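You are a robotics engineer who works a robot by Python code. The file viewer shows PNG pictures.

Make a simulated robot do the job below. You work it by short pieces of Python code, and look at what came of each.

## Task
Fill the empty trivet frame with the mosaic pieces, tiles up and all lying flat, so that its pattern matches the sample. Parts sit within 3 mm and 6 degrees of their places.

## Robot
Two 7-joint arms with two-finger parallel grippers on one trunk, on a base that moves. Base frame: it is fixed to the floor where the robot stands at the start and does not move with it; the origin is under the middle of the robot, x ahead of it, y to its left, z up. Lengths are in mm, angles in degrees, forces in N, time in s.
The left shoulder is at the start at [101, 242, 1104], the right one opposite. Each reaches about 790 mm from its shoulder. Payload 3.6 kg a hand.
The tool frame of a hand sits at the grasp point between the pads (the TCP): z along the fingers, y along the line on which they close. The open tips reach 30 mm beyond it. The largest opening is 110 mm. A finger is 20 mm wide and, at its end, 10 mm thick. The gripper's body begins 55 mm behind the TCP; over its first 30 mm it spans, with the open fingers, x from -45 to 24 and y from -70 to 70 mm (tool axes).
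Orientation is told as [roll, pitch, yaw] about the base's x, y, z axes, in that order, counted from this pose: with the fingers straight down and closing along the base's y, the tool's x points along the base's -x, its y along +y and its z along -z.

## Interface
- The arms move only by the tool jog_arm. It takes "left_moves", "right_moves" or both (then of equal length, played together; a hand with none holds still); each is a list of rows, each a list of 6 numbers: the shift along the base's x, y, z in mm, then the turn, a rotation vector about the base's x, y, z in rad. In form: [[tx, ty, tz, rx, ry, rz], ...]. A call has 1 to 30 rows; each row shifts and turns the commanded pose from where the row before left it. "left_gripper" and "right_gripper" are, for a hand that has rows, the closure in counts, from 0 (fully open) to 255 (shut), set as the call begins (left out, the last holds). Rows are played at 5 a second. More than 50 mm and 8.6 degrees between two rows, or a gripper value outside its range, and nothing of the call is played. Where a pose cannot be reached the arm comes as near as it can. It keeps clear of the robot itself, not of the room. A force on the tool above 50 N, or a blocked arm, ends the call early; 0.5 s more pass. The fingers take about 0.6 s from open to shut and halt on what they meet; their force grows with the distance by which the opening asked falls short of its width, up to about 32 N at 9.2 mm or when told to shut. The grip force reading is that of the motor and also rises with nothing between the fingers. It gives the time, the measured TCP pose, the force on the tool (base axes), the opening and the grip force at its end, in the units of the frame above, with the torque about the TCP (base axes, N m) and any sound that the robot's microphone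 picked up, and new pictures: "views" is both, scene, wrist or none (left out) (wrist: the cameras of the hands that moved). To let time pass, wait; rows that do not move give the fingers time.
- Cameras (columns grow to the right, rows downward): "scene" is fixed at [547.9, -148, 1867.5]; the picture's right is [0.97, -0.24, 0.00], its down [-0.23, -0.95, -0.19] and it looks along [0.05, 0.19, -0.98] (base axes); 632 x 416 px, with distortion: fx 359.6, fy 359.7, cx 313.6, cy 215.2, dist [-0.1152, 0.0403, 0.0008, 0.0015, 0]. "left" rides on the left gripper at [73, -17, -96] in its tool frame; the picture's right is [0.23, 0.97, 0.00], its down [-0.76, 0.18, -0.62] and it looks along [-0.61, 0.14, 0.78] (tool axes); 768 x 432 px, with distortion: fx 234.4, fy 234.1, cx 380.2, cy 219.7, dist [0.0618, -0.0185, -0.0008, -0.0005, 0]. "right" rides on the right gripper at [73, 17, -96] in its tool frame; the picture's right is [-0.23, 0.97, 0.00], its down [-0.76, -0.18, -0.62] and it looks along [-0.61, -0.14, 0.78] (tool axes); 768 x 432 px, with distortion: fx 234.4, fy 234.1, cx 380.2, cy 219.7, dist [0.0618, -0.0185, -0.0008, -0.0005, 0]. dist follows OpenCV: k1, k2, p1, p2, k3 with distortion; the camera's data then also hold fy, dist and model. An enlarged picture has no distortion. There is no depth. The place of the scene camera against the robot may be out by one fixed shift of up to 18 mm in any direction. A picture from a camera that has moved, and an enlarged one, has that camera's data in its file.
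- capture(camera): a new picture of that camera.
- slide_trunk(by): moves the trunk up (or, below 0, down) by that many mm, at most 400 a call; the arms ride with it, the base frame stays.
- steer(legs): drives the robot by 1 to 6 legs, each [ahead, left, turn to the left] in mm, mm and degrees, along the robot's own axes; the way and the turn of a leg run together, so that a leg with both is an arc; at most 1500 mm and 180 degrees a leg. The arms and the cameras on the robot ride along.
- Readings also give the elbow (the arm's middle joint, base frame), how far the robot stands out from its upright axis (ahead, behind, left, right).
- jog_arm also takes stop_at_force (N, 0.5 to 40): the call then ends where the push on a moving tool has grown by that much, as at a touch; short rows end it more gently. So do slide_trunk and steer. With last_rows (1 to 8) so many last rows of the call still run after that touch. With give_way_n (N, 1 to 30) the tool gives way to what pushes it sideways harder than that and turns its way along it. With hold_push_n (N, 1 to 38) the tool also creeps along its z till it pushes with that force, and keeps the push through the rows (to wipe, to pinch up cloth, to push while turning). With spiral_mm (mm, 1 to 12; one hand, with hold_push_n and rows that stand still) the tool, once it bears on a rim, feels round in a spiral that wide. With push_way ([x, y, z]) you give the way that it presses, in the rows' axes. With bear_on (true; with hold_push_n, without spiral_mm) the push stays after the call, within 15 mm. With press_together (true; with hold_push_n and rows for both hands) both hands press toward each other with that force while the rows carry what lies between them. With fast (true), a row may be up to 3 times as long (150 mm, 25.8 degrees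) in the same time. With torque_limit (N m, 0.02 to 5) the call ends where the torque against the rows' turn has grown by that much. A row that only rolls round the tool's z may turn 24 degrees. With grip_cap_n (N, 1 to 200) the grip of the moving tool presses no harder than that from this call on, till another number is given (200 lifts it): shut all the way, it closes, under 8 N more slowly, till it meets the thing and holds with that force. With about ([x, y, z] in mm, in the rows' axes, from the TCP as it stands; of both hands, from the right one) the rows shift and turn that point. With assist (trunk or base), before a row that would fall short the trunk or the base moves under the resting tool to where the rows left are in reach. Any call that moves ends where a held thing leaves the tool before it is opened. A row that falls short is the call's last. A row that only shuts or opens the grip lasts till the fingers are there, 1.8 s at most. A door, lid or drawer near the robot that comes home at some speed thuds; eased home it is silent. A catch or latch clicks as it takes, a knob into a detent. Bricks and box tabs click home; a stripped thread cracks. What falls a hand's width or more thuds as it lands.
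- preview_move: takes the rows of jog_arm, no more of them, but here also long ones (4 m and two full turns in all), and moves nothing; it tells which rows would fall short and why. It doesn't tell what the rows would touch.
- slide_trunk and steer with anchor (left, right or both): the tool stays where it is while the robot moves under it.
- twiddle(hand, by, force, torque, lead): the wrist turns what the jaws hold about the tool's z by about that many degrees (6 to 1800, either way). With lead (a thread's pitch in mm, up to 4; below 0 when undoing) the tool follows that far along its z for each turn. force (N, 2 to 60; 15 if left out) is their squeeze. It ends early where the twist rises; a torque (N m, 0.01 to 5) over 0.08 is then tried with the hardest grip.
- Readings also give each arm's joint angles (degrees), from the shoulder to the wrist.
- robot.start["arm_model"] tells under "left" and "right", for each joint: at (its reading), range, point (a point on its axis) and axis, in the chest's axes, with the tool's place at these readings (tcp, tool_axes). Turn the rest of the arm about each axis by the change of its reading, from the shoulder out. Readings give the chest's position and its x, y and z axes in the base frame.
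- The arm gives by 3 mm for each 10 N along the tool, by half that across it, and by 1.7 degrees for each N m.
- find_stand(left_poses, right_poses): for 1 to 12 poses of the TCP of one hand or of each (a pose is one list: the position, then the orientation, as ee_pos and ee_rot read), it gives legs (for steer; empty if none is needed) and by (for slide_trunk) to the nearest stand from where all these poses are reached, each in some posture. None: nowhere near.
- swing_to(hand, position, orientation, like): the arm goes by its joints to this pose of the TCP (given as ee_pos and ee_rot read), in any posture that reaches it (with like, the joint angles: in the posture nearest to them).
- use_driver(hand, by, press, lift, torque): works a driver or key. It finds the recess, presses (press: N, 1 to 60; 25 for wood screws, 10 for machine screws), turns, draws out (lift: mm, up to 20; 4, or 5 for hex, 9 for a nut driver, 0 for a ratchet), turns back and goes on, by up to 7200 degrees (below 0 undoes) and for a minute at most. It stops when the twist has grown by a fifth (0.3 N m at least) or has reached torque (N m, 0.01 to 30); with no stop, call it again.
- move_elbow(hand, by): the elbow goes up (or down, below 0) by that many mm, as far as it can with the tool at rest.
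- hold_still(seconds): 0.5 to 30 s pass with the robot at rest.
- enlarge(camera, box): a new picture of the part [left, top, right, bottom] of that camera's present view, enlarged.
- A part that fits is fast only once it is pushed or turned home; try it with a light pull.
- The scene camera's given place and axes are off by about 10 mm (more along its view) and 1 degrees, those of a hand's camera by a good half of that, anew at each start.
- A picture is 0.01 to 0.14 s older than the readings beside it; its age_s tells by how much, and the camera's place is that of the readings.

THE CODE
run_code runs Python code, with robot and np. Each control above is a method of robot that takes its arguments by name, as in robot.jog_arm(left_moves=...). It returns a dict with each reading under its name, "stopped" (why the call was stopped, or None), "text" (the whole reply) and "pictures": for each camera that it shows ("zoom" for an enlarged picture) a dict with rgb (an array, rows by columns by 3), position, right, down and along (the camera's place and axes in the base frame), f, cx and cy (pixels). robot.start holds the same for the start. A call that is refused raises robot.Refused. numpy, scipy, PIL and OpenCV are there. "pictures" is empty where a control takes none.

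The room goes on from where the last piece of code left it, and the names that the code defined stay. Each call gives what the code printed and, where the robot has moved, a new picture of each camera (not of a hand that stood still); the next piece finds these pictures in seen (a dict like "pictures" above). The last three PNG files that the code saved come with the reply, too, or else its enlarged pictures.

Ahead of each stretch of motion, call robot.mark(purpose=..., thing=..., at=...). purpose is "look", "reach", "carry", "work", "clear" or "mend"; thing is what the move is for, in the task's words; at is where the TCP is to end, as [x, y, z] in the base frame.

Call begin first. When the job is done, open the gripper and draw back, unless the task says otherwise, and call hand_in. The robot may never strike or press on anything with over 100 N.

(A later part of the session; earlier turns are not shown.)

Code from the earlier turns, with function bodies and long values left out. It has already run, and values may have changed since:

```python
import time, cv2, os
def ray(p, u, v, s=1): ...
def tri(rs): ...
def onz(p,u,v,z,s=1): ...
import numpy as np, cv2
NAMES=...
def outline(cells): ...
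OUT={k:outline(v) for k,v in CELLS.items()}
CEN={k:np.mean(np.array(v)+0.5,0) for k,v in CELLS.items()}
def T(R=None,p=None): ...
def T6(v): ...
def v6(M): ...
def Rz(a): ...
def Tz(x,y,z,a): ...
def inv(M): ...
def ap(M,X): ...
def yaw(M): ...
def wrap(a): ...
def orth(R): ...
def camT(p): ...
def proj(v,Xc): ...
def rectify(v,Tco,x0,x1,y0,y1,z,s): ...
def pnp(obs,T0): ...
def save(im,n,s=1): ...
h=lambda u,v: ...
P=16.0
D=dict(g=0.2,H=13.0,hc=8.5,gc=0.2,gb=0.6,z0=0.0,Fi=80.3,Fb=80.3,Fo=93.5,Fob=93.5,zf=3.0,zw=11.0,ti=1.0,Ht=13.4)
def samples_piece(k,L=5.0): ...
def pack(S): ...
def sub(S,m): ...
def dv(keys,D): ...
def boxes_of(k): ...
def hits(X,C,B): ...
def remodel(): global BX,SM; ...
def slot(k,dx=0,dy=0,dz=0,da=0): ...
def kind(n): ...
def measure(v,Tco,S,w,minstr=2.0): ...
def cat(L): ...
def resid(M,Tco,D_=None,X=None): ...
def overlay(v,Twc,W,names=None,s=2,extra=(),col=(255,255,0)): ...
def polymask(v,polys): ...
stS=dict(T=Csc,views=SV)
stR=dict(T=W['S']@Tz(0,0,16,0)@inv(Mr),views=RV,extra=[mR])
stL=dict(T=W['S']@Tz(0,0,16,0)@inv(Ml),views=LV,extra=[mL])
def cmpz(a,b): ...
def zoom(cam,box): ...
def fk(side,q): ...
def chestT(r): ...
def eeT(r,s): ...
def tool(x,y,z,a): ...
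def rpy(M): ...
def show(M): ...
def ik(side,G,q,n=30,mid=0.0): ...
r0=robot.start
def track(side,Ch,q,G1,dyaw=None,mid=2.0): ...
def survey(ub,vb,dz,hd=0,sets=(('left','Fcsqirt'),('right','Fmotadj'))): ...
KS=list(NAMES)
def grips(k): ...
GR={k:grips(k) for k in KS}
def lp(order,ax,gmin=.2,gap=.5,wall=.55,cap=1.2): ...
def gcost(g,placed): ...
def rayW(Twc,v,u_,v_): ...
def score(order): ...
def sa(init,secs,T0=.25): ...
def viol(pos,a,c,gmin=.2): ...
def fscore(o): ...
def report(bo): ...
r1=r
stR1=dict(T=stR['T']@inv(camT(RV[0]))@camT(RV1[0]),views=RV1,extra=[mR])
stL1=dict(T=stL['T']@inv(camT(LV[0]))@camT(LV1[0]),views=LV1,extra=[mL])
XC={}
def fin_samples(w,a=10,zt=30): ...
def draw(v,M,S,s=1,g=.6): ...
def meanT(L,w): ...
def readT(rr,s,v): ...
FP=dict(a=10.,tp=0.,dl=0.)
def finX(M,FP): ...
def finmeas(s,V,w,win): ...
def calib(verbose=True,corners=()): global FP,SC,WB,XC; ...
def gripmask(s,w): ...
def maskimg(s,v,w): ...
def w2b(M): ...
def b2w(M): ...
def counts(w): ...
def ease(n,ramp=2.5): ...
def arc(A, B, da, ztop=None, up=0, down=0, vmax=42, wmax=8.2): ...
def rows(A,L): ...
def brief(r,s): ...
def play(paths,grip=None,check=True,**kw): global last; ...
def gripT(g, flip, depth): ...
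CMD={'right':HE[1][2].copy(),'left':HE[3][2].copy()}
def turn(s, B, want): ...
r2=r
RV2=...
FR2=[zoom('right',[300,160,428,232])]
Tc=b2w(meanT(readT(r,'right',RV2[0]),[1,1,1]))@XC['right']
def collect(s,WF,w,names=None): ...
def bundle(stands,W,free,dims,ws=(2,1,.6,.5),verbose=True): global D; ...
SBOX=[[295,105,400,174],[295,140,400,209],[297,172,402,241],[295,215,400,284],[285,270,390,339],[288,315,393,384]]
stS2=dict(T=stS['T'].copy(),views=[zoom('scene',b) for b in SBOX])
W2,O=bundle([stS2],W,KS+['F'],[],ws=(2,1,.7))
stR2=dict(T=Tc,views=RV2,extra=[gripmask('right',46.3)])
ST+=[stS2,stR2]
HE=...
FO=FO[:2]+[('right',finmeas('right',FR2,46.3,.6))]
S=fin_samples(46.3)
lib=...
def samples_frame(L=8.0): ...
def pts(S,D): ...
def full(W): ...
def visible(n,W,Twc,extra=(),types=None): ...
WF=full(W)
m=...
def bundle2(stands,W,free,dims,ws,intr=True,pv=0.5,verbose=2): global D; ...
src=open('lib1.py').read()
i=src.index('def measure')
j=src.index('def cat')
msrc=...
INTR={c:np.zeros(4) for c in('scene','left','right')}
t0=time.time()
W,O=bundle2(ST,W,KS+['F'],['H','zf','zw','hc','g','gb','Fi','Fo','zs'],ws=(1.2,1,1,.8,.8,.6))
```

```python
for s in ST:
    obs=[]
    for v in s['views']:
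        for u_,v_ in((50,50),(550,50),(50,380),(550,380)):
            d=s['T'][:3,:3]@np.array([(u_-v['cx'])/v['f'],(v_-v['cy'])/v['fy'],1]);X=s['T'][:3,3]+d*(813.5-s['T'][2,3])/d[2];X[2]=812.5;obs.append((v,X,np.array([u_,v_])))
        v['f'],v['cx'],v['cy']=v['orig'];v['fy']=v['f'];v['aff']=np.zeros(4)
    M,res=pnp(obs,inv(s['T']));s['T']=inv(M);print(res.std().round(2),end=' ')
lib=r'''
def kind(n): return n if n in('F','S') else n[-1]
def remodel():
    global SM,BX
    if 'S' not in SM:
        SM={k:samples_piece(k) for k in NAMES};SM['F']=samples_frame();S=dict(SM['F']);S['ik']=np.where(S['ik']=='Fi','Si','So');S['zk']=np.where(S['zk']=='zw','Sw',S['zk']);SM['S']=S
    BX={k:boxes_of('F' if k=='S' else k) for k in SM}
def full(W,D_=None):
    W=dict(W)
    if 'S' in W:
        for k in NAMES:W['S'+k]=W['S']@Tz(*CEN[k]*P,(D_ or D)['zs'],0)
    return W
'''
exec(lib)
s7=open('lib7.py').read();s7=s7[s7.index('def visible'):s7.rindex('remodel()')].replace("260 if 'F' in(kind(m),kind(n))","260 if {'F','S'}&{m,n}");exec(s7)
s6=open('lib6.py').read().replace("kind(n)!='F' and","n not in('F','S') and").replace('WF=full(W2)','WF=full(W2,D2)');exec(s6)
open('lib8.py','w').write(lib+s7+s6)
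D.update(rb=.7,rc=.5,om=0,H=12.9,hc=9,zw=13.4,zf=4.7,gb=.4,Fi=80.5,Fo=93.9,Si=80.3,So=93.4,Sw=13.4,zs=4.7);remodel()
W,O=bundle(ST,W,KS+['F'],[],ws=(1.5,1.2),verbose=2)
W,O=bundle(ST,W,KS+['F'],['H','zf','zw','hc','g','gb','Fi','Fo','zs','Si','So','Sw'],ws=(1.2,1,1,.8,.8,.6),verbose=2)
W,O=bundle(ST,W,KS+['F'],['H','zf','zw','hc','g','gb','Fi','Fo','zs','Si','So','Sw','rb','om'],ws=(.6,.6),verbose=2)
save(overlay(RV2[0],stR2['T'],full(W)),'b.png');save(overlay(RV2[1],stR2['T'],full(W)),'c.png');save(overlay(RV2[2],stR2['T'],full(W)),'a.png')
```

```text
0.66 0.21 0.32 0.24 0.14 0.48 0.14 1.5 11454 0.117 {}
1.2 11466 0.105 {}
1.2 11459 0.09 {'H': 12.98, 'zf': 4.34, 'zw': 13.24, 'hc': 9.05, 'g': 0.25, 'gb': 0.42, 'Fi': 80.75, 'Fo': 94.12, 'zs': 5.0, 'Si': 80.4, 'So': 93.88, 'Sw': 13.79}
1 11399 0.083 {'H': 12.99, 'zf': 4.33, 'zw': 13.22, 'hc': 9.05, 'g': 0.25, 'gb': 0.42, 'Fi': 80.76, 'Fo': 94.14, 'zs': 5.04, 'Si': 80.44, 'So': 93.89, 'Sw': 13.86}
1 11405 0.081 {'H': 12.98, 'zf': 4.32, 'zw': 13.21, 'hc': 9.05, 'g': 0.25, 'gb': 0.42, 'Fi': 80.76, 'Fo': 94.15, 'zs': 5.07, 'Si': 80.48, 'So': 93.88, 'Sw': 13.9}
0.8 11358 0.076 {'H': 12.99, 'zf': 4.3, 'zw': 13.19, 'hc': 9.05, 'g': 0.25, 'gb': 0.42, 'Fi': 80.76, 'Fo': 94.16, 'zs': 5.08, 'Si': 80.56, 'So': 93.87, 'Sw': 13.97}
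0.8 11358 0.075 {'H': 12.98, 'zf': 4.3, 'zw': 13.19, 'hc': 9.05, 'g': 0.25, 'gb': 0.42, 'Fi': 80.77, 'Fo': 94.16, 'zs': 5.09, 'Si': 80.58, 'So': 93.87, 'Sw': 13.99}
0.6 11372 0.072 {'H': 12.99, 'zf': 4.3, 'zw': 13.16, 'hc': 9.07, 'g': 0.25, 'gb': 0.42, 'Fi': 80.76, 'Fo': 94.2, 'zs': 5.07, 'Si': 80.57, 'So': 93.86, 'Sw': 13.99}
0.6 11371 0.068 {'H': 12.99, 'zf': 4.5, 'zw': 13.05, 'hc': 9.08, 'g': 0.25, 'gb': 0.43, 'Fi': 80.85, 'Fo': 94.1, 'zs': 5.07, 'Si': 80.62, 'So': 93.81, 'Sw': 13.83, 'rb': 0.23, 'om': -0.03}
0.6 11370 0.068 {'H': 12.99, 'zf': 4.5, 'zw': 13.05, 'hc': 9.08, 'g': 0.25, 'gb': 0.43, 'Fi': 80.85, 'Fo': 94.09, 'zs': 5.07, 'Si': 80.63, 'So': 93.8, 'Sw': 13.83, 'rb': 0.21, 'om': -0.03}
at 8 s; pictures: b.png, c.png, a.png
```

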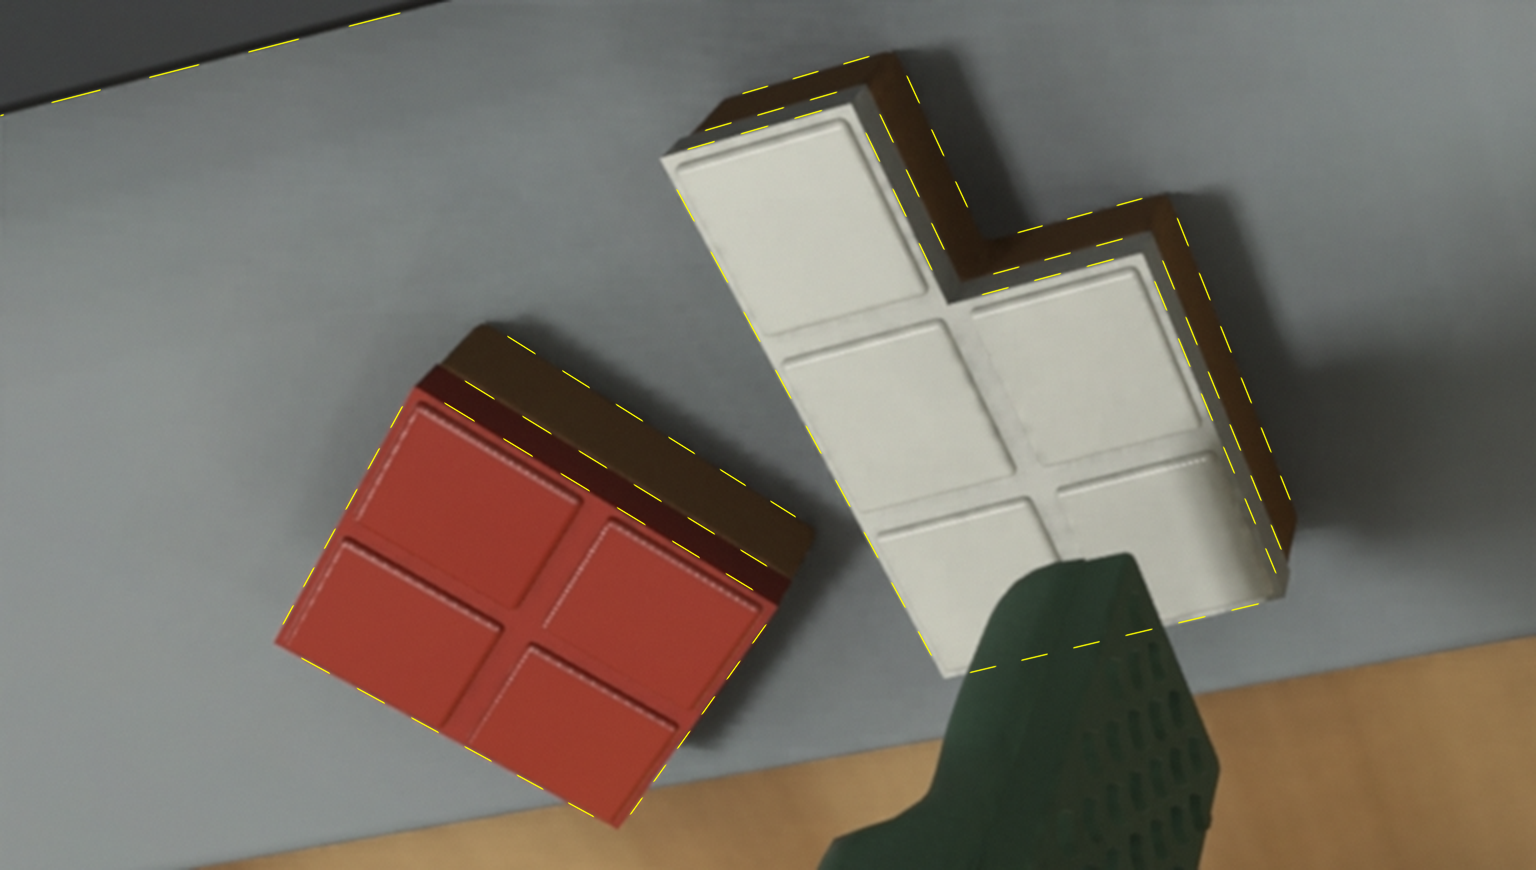

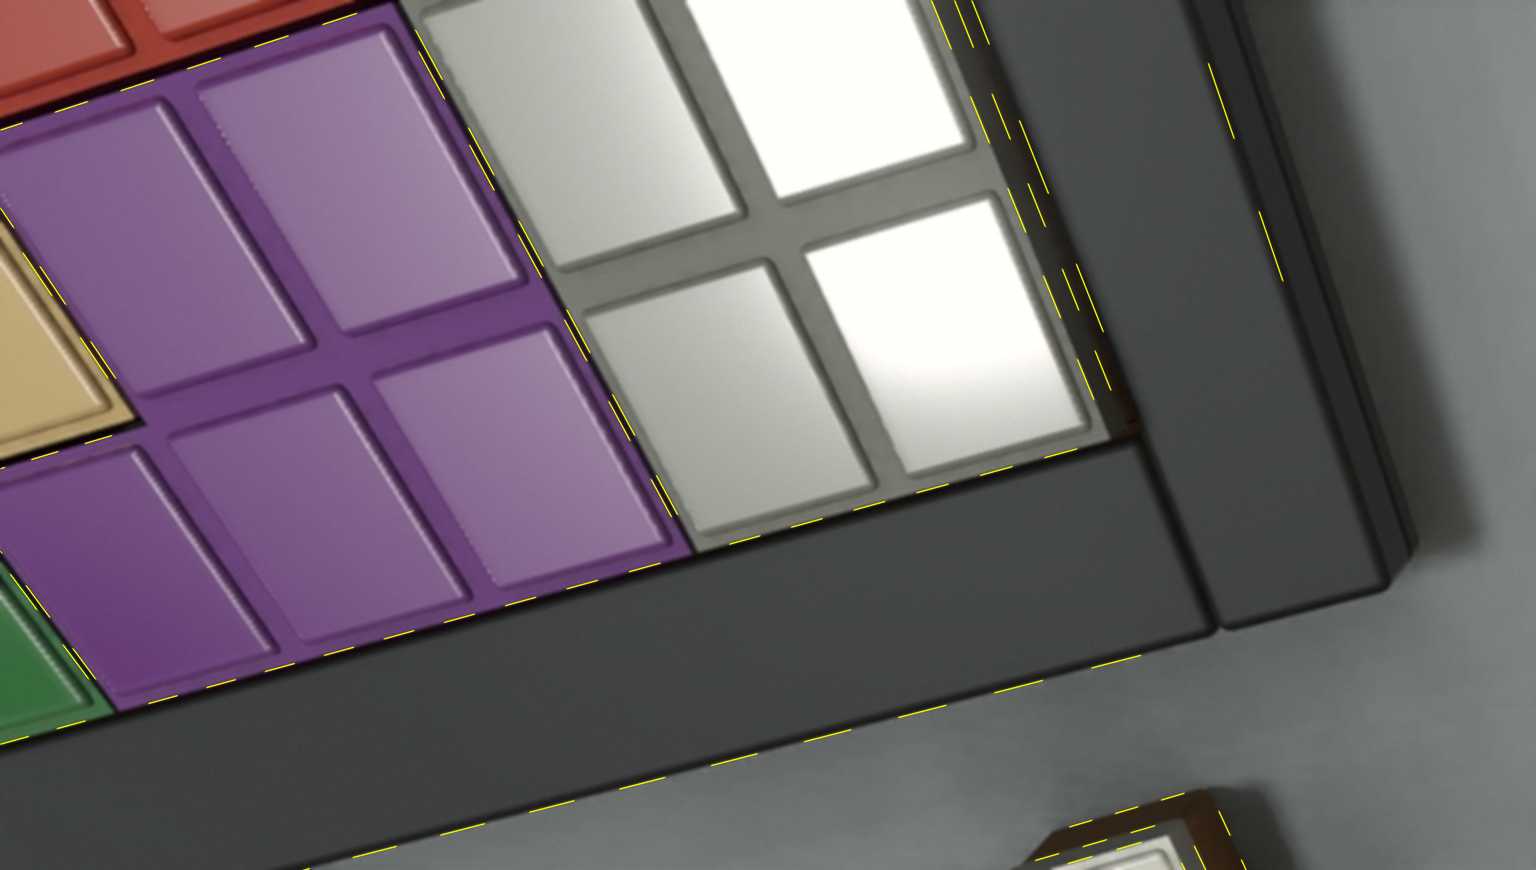

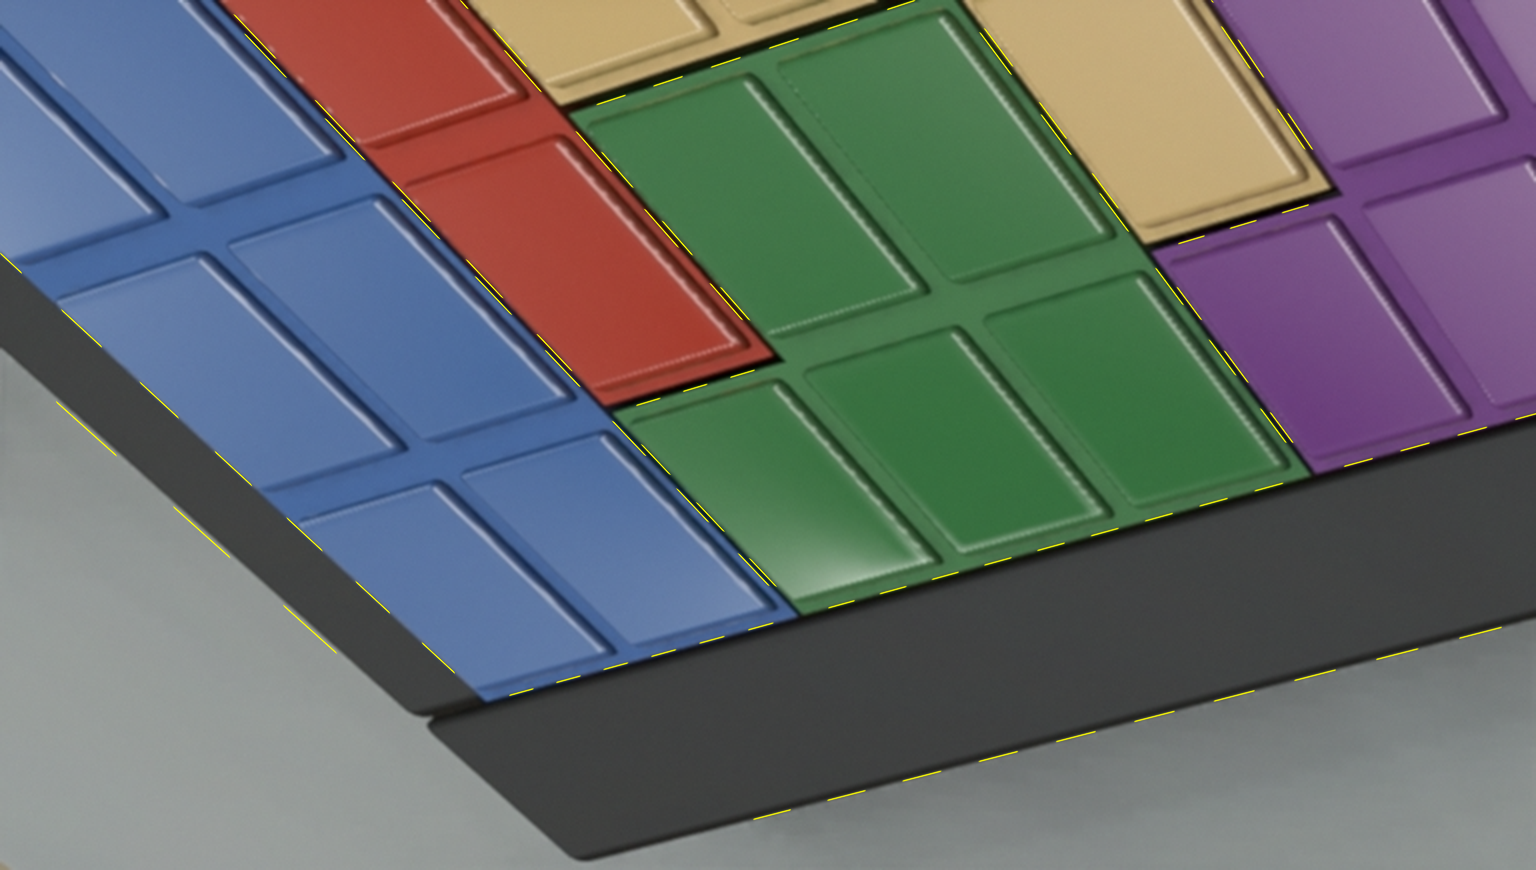

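```python
D.update(rb=.6,om=0);remodel()
W,O=bundle(ST,W,KS+['F'],['zf','zw','Fi','Fo','zs','Si','So','Sw'],ws=(.7,.6))
HS=[('right',stR,r0),('right',stR1,r1),('left',stL,r0),('left',stL1,r1),('right',stR2,r2)]
def recal(verbose=False):
    global HE
    HE=[(s,st['T'],meanT(readT(rr,s,st['views'][0]),[1,1,1])) for s,st,rr in HS];calib(verbose)
recal(True)
def footprint(Tw,w,th=10.5):
    return [ap(Tw,np.array([[-10,sg*w/2,30],[10,sg*w/2,30],[10,sg*(w/2+th),30],[-10,sg*(w/2+th),30]]))[:,:2] for sg in(-1,1)]
def poly(n,M):
    if n in('F','S'):V=np.array([[-1,-1],[1,-1],[1,1],[-1,1]])*D['Fo']
    else:V=(OUT[n][0]-CEN[n])*P+OUT[n][1]*D['g']
    return ap(M,np.c_[V,np.zeros(len(V))])[:,:2]
def pdist(A,B):
    f=lambda A,B:min(-cv2.pointPolygonTest((A-A[0]).astype(np.float32),tuple((b+(c-b)*t-A[0]).tolist()),True) for b,c in zip(B,np.roll(B,1,0)) for t in np.arange(0,1,.1))
    return min(f(A,B),f(B,A))
def room(k,Tw,w): return sorted((round(min(pdist(F,poly(n,W[n])) for F in footprint(Tw,w)),1),n) for n in W)[:3]
g=[g for g in GR['a'] if g['ax']==1 and abs(g['c'][0]-8.2)<.1][0];print(g)
G=W['a']@gripT(g,-180,3.9);print(room('a',G,38))
def aim(s,Tw,st): # command that puts the tool at Tw (map frame), given what the camera saw at the present command
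    A=w2b(st['T']@inv(XC[s]));B=w2b(Tw);return T(B[:3,:3]@A[:3,:3].T@CMD[s][:3,:3],CMD[s][:3,3]+B[:3,3]-A[:3,3])
B=aim('right',G,stR2);print(show(B))
assert room('a',G,38)[0][0]>1.5
robot.mark(purpose='reach',thing='white P mosaic piece',at=B[:3,3].round(1).tolist())
r=play({'right':arc(CMD['right'],B,turn('right',B,-89),down=12,vmax=20)},{'right':counts(38)});r3=r
RV3=[zoom('right',[305,115,433,187]),zoom('right',[305,160,433,232]),zoom('right',[190,130,350,220]),zoom('right',[200,10,392,118]),zoom('right',[20,50,212,158])]
stR3=dict(T=G@XC['right'],views=RV3,extra=[gripmask('right',r['right_gripper_width'])],cam='right')
_=bundle([stR3],W,[],[],ws=(2,1.5,1,.7,.5));print(show(inv(W['a'])@stR3['T']@inv(XC['right']))-show(gripT(g,-180,3.9)))
save(overlay(RV3[0],stR3['T'],full(W)),'a.png');save(overlay(RV3[1],stR3['T'],full(W)),'b.png')
```

```text
0.6 11373 0.071 {'zf': 4.34, 'zw': 13.14, 'Fi': 80.78, 'Fo': 94.17, 'zs': 5.07, 'Si': 80.58, 'So': 93.85, 'Sw': 13.95}
left [ 73.71 -20.02 -99.74] [ 0.73 -0.61  0.46]
right [  77.18   23.71 -100.52] [ 0.01  0.2  -0.29]
WB [-3.78  7.34  8.59  0.13] scale 1.0024 {'a': np.float64(9.771042907317176), 'tp': np.float64(-0.009396323275974136), 'dl': np.float64(0.7134525942807258)} 
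sd [0.19 0.18 0.42 0.09 0.11 0.1  0.16 0.16 0.45 0.07 0.1  0.1  0.41 0.31 0.6  0.06 0.1  0.09 0.14 0.15]
right [-0.26 -0.02  0.14  0.04 -0.01 -0.03]
right [ 0.34 -0.09 -0.41  0.01  0.   -0.08]
left [-0.   -0.33  0.19  0.03 -0.01 -0.05]
left [-0.63  0.14  0.    0.05 -0.   -0.03]
right [0.53 0.29 0.06 0.01 0.02 0.07]
right 40 0.041
left 31 0.077
right 13 0.219
{'k': 'a', 'ax': 1, 'c': array([ 8.2, -1.6]), 'w': np.float64(32.0), 'ov': np.float64(13.0), 'ecc': np.float64(4.700000000000003), 'out': np.float64(-1.7999999999999972), 'under': {'#', 'e'}}
[(1.8, 'f'), (3.3, 'a'), (20.4, 'S')]
[ 669.56 -366.18  847.99    0.09   -0.12 -101.44]
t 9.1 right pos [667.8, -364.8, 849.0] rot [0.0, -0.1, -101.4] F [-0.6, -0.1, -0.8] M [0.03, -0.01, 0.01] w 38.4 grip 0.0 q [106.5, 56.9, -106.7, 89.1, -114.9, 90.8, -88.3] chest [308.8, 106.6, 1107.7] stop None {"right joints allow a turn about the tool's z of": [270.0, -80.0]}
0.5 186 0.032 {}
[  0.12  -0.02   0.34   0.01  -0.01 359.64]
at 9 s; pictures: scene, right, a.png, b.png
```

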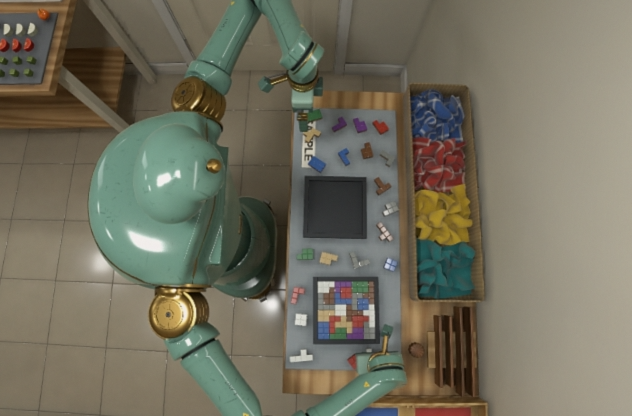

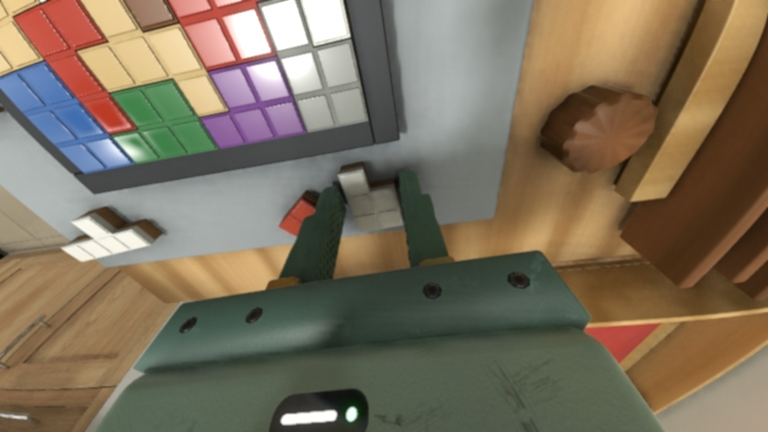

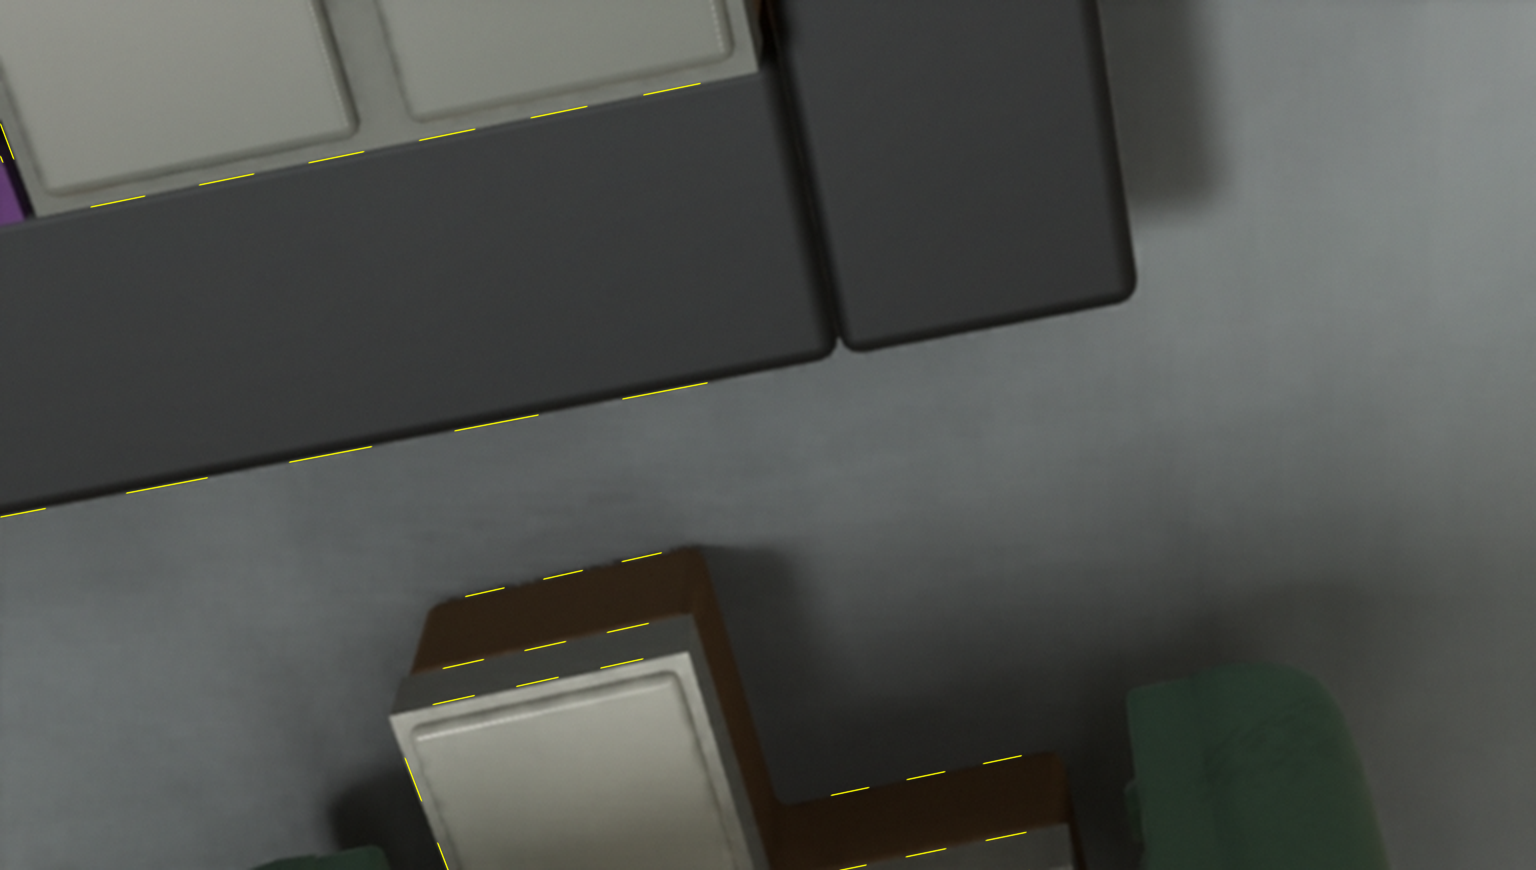

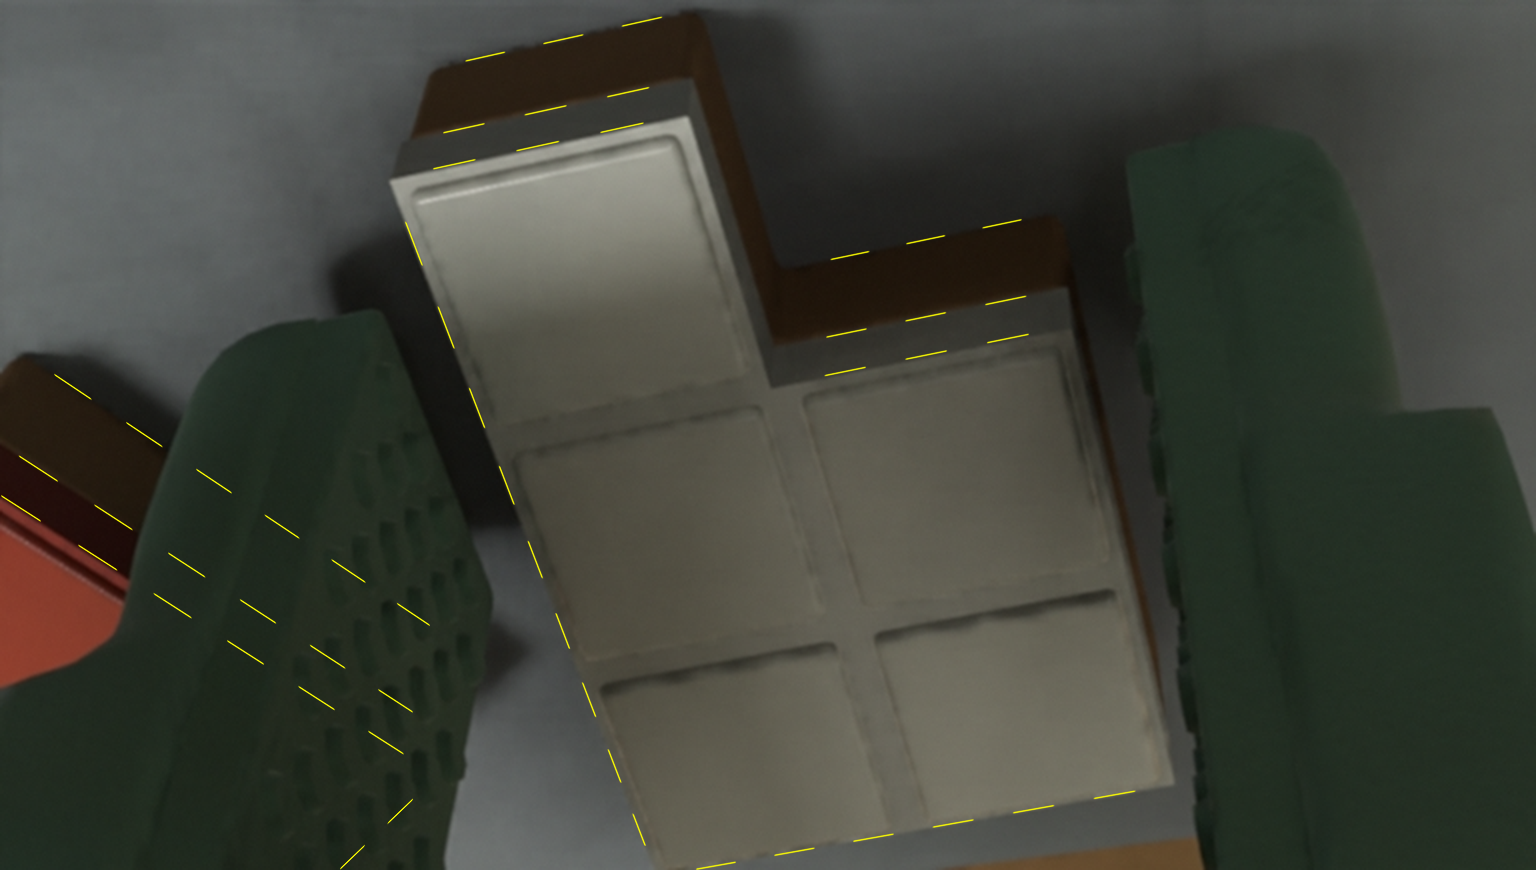

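```python
HS.append(('right',stR3,r3))
FO.append(('right',finmeas('right',[RV3[1]],38.4,.5)))
def up(M,dz): return T(M[:3,:3],M[:3,3]+[0,0,dz])
r=play({'right':[up(CMD['right'],-.5)]*2},{'right':255},grip_cap_n=12);r4=r
RV4=[zoom('right',[305,115,433,187]),zoom('right',[305,160,433,232]),zoom('right',[190,130,350,220]),zoom('right',[200,10,392,118]),zoom('right',[20,50,212,158])]
stR4=dict(T=stR3['T'].copy(),views=RV4,extra=[gripmask('right',r['right_gripper_width'])],cam='right')
W2,_=bundle([stR4],W,['a'],[],ws=(1.5,1,.7,.5));print(show(inv(W2['a'])@stR4['T']@inv(XC['right']))-show(gripT(g,-180,3.9)),v6(inv(W['a'])@W2['a'])*[1,1,1,57.3,57.3,57.3])
save(overlay(RV4[1],stR4['T'],full(W2)),'b.png')
```

```text
t 10.6 right pos [667.7, -365.0, 848.7] rot [-0.1, -0.1, -101.4] F [-1.1, -0.1, 0.2] M [0.02, 0.05, 0.02] w 30.8 grip 9.5 q [106.5, 56.8, -106.8, 89.0, -114.8, 90.9, -88.4] chest [308.9, 106.6, 1107.7] stop None {"right joints allow a turn about the tool's z of": [270.0, -80.0]}
0.5 170 0.024 {}
[  0.53  -0.2    0.1   -0.18  -0.14 359.75] [-0.43  0.62  0.    0.    0.   -0.1 ]
at 11 s; pictures: scene, right, b.png
```

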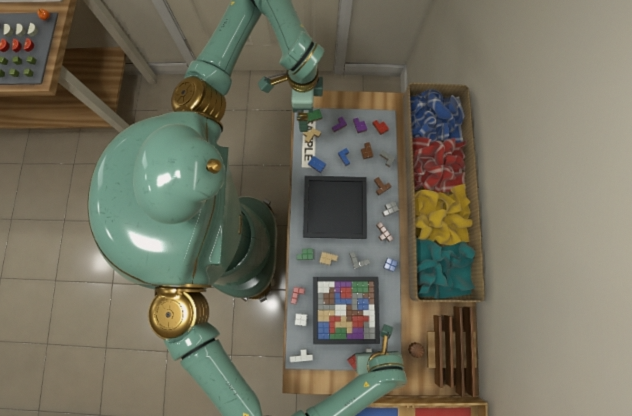

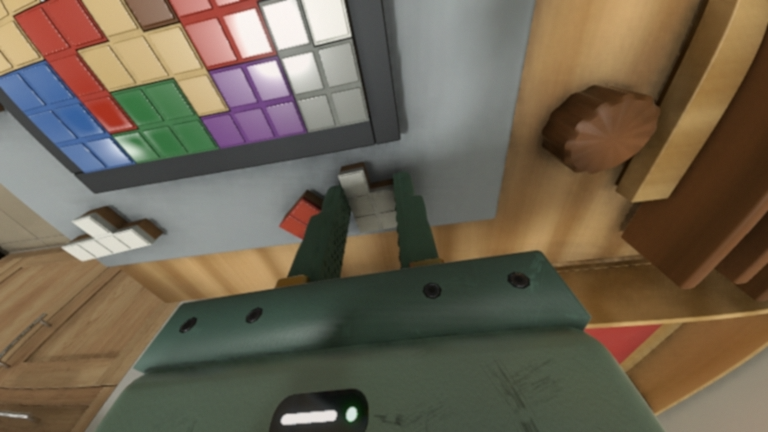

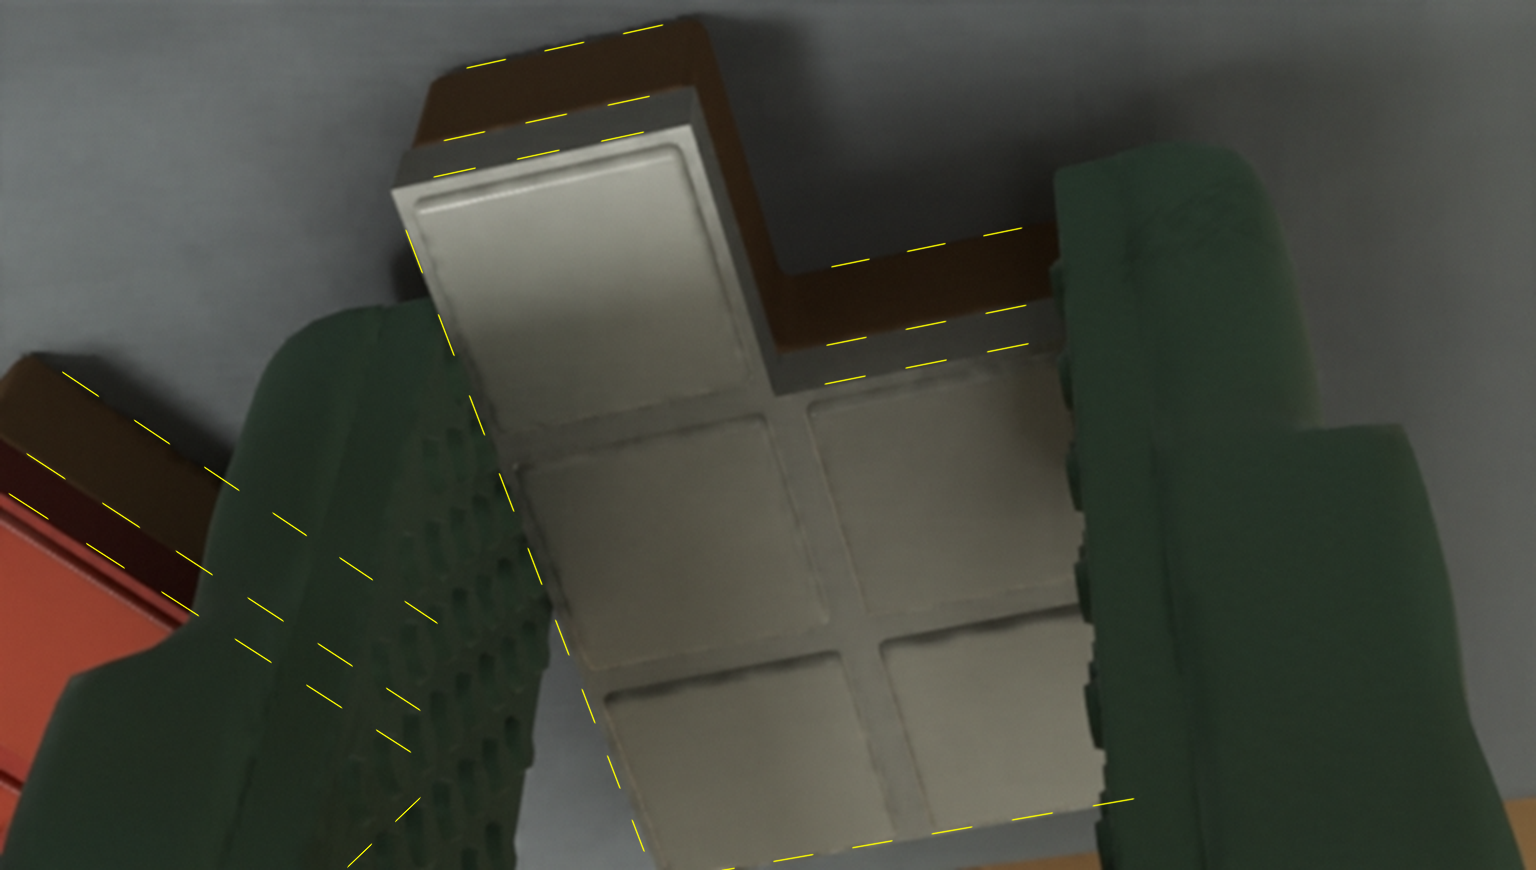

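```python
lib=r'''
def shoot(s,Tc,Wd,w,names=None):
    cx=368 if s=='right' else 384
    V=[zoom(s,[cx-64,y,cx+64,y+72]) for y in(108,150,192)];gm=gripmask(s,w);WF=full(Wd);U=[]
    for n in names or WF:
        S=visible(n,WF,Tc,[gm])
        if len(S['L']):
            Xc=ap(inv(Tc)@WF[n],pts(S,D));Xc=Xc[(Xc[:,2]>40)&(Xc[:,2]<300)&(np.abs(Xc[:,0])<1.7*Xc[:,2])&(np.abs(Xc[:,1])<Xc[:,2])];U.append(proj(robot.start['pictures'][s],Xc))
    U=np.concatenate(U)
    for x in(0,192,384,576):
        for y in(0,100,200):
            if ((U[:,0]>x)&(U[:,0]<x+192)&(U[:,1]>y)&(U[:,1]<y+108)).sum()>=4:V.append(zoom(s,[x,y,x+192,y+108]))
    return dict(T=Tc.copy(),views=V,extra=[gm],cam=s)
DEG=np.array([1,1,1,np.pi/180,np.pi/180,np.pi/180])
def d6(A,B): return v6(inv(A)@B)/DEG
def fit(st,W,pri,ws=(2,1.2,.8,.5,.4),campri=None,verbose=True):
    # pri: name -> six standard deviations (mm, deg; 0 = fixed) about the pose given in W
    W=dict(W);W0=dict(W);T0=st['T'].copy();PV=T(None,[0,0,10])
    for w in ws:
        WF=full(W);O=collect(st,WF,w);names=[n for n,_ in O if n in pri];N=6+6*len(names);Js=[];rs=[];wt0=[];Ti=inv(st['T'])
        for n,M in O:
            X=pts(M,D);r=resid(M,Ti@WF[n],X=X);J=np.zeros((len(r),N))
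            for i,e in enumerate(np.eye(6)*.01*DEG):
                J[:,i]=(resid(M,inv(T6(e))@Ti@WF[n],X=X)-r)/.01
                if n in names:J[:,6+6*names.index(n)+i]=(resid(M,Ti@WF[n]@T6(e),X=X)-r)/.01
            Js.append(J);rs.append(r);wt0.append(np.minimum(M['st']/5,1)*np.where((M['ty']==2)|(M['ty']==13)|((M['ty']==12)&(M['fac']>0)),.4,1)/(.1**2+(.8*M['dep']/M['f'])**2))
        J=np.concatenate(Js);r0=np.concatenate(rs);wt0=np.concatenate(wt0)
        sd=np.maximum(np.concatenate([campri or [5,5,5,1,1,1]]+[pri[n] for n in names]),1e-4);x0=np.concatenate([d6(T0,st['T'])]+[d6(W0[n],W[n]) for n in names]);x=np.zeros(N)
        for it in range(12):
            r=r0+J@x;wt=wt0/(1+(r/max(w/(2+it/2),.07))**2);A=(J.T*wt)@J+np.diag(sd**-2);x=-np.linalg.solve(A,(J.T*wt)@r0+x0/sd**2)
        st['T']=st['T']@T6(x[:6]*DEG)
        for i,n in enumerate(names):W[n]=W[n]@T6(x[6+6*i:12+6*i]*DEG)
    r=r0+J@x;s=np.sqrt(np.diag(np.linalg.inv(A)));info={};o=0
    for n,M in O:
        rr=r[o:o+len(M['L'])];o+=len(rr);info[n]=dict(n=len(rr),med=np.median(np.abs(rr)),good=(np.abs(rr)<.12).mean(),sd=s[6+6*names.index(n):][:6] if n in names else None,M=M,r=rr)
    if verbose:print('fit',len(r),'med',np.median(np.abs(r)).round(3),'cam sd',s[:6],' '.join(f"{n}:{i['n']}/{i['good']:.1f}" for n,i in info.items() if len(n)==1))
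    return W,info
'''
open('lib9.py','w').write(lib); exec(lib)
W['a']=W2['a'];HOLD=inv(stR4['T']@inv(XC['right']))@W['a']
G=W['F']@slot('a',1.5,-1.5,14)@inv(HOLD);G=tool(*G[:3,3],rpy(G)[2]);B=w2b(G);B[:3,3]+=[.7,-.7,0]
L=arc(CMD['right'],B,turn('right',B,-180),ztop=895,up=15,down=12);print(len(L),show(B))
robot.mark(purpose='carry',thing='white P mosaic piece',at=(B[:3,3]-[0,0,14]).round(1).tolist())
r=play({'right':L});r5=r
W['a']=G@HOLD
stR5=shoot('right',G@XC['right'],W,r['right_gripper_width'])
W2,info=fit(stR5,W,{'a':[2,2,2,3,3,3]},ws=(2.5,2,1.2,.8,.5,.4))
print(d6(W['F']@slot('a'),W2['a']),info['a']['sd'],d6(HOLD,inv(stR5['T']@inv(XC['right']))@W2['a']),show(stR5['T']@inv(XC['right']))-show(G))
def sheet(st,Wd,idx=None,name='a.png',s=1,gam=.7):
    ims=[overlay(dict(v,rgb=(255*(v['rgb']/255.)**gam).astype(np.uint8)),st['T'],full(Wd),s=s,extra=st.get('extra',())) for i,v in enumerate(st['views']) if idx is None or i in idx]
    if len(ims)>1:
        if len(ims)%2:ims.append(ims[0]*0)
        ims=[np.vstack([np.hstack(ims[i:i+2]) for i in range(0,len(ims),2)])]
    save(ims[0],name)
sheet(stR5,W2,[1],'a.png',2);sheet(stR5,W2,range(3,9),'b.png');print(len(stR5['views']))
```

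```text
18 [641.76 144.58 866.26   0.     0.   164.94]
t 14.7 right pos [640.5, 145.5, 864.9] rot [0.1, 0.2, 165.1] F [0.0, 0.1, 0.6] M [-0.02, 0.0, 0.02] w 30.8 grip 9.4 q [94.2, -8.5, -90.2, 89.2, -135.1, 111.1, 61.9] chest [309.0, 106.9, 1107.2] stop None {"right joints allow a turn about the tool's z of": [120.0, -240.0]}
fit 444 med 0.057 cam sd [0.05 0.07 0.03 0.02 0.01 0.01] c:47/0.5 p:57/0.9 s:32/1.0 b:47/0.5 h:49/1.0 t:56/0.8 n:26/0.5 a:49/0.9 F:81/0.6
[ 1.27 -0.74 14.58  0.14 -0.75  0.35] [0.28 0.15 0.37 0.62 0.29 0.22] [ 0.62 -0.38  0.96  0.4  -0.42  0.21] [-0.69  1.56 -0.33  0.07  0.2   0.13]
13
at 15 s; pictures: scene, right, a.png, b.png
```

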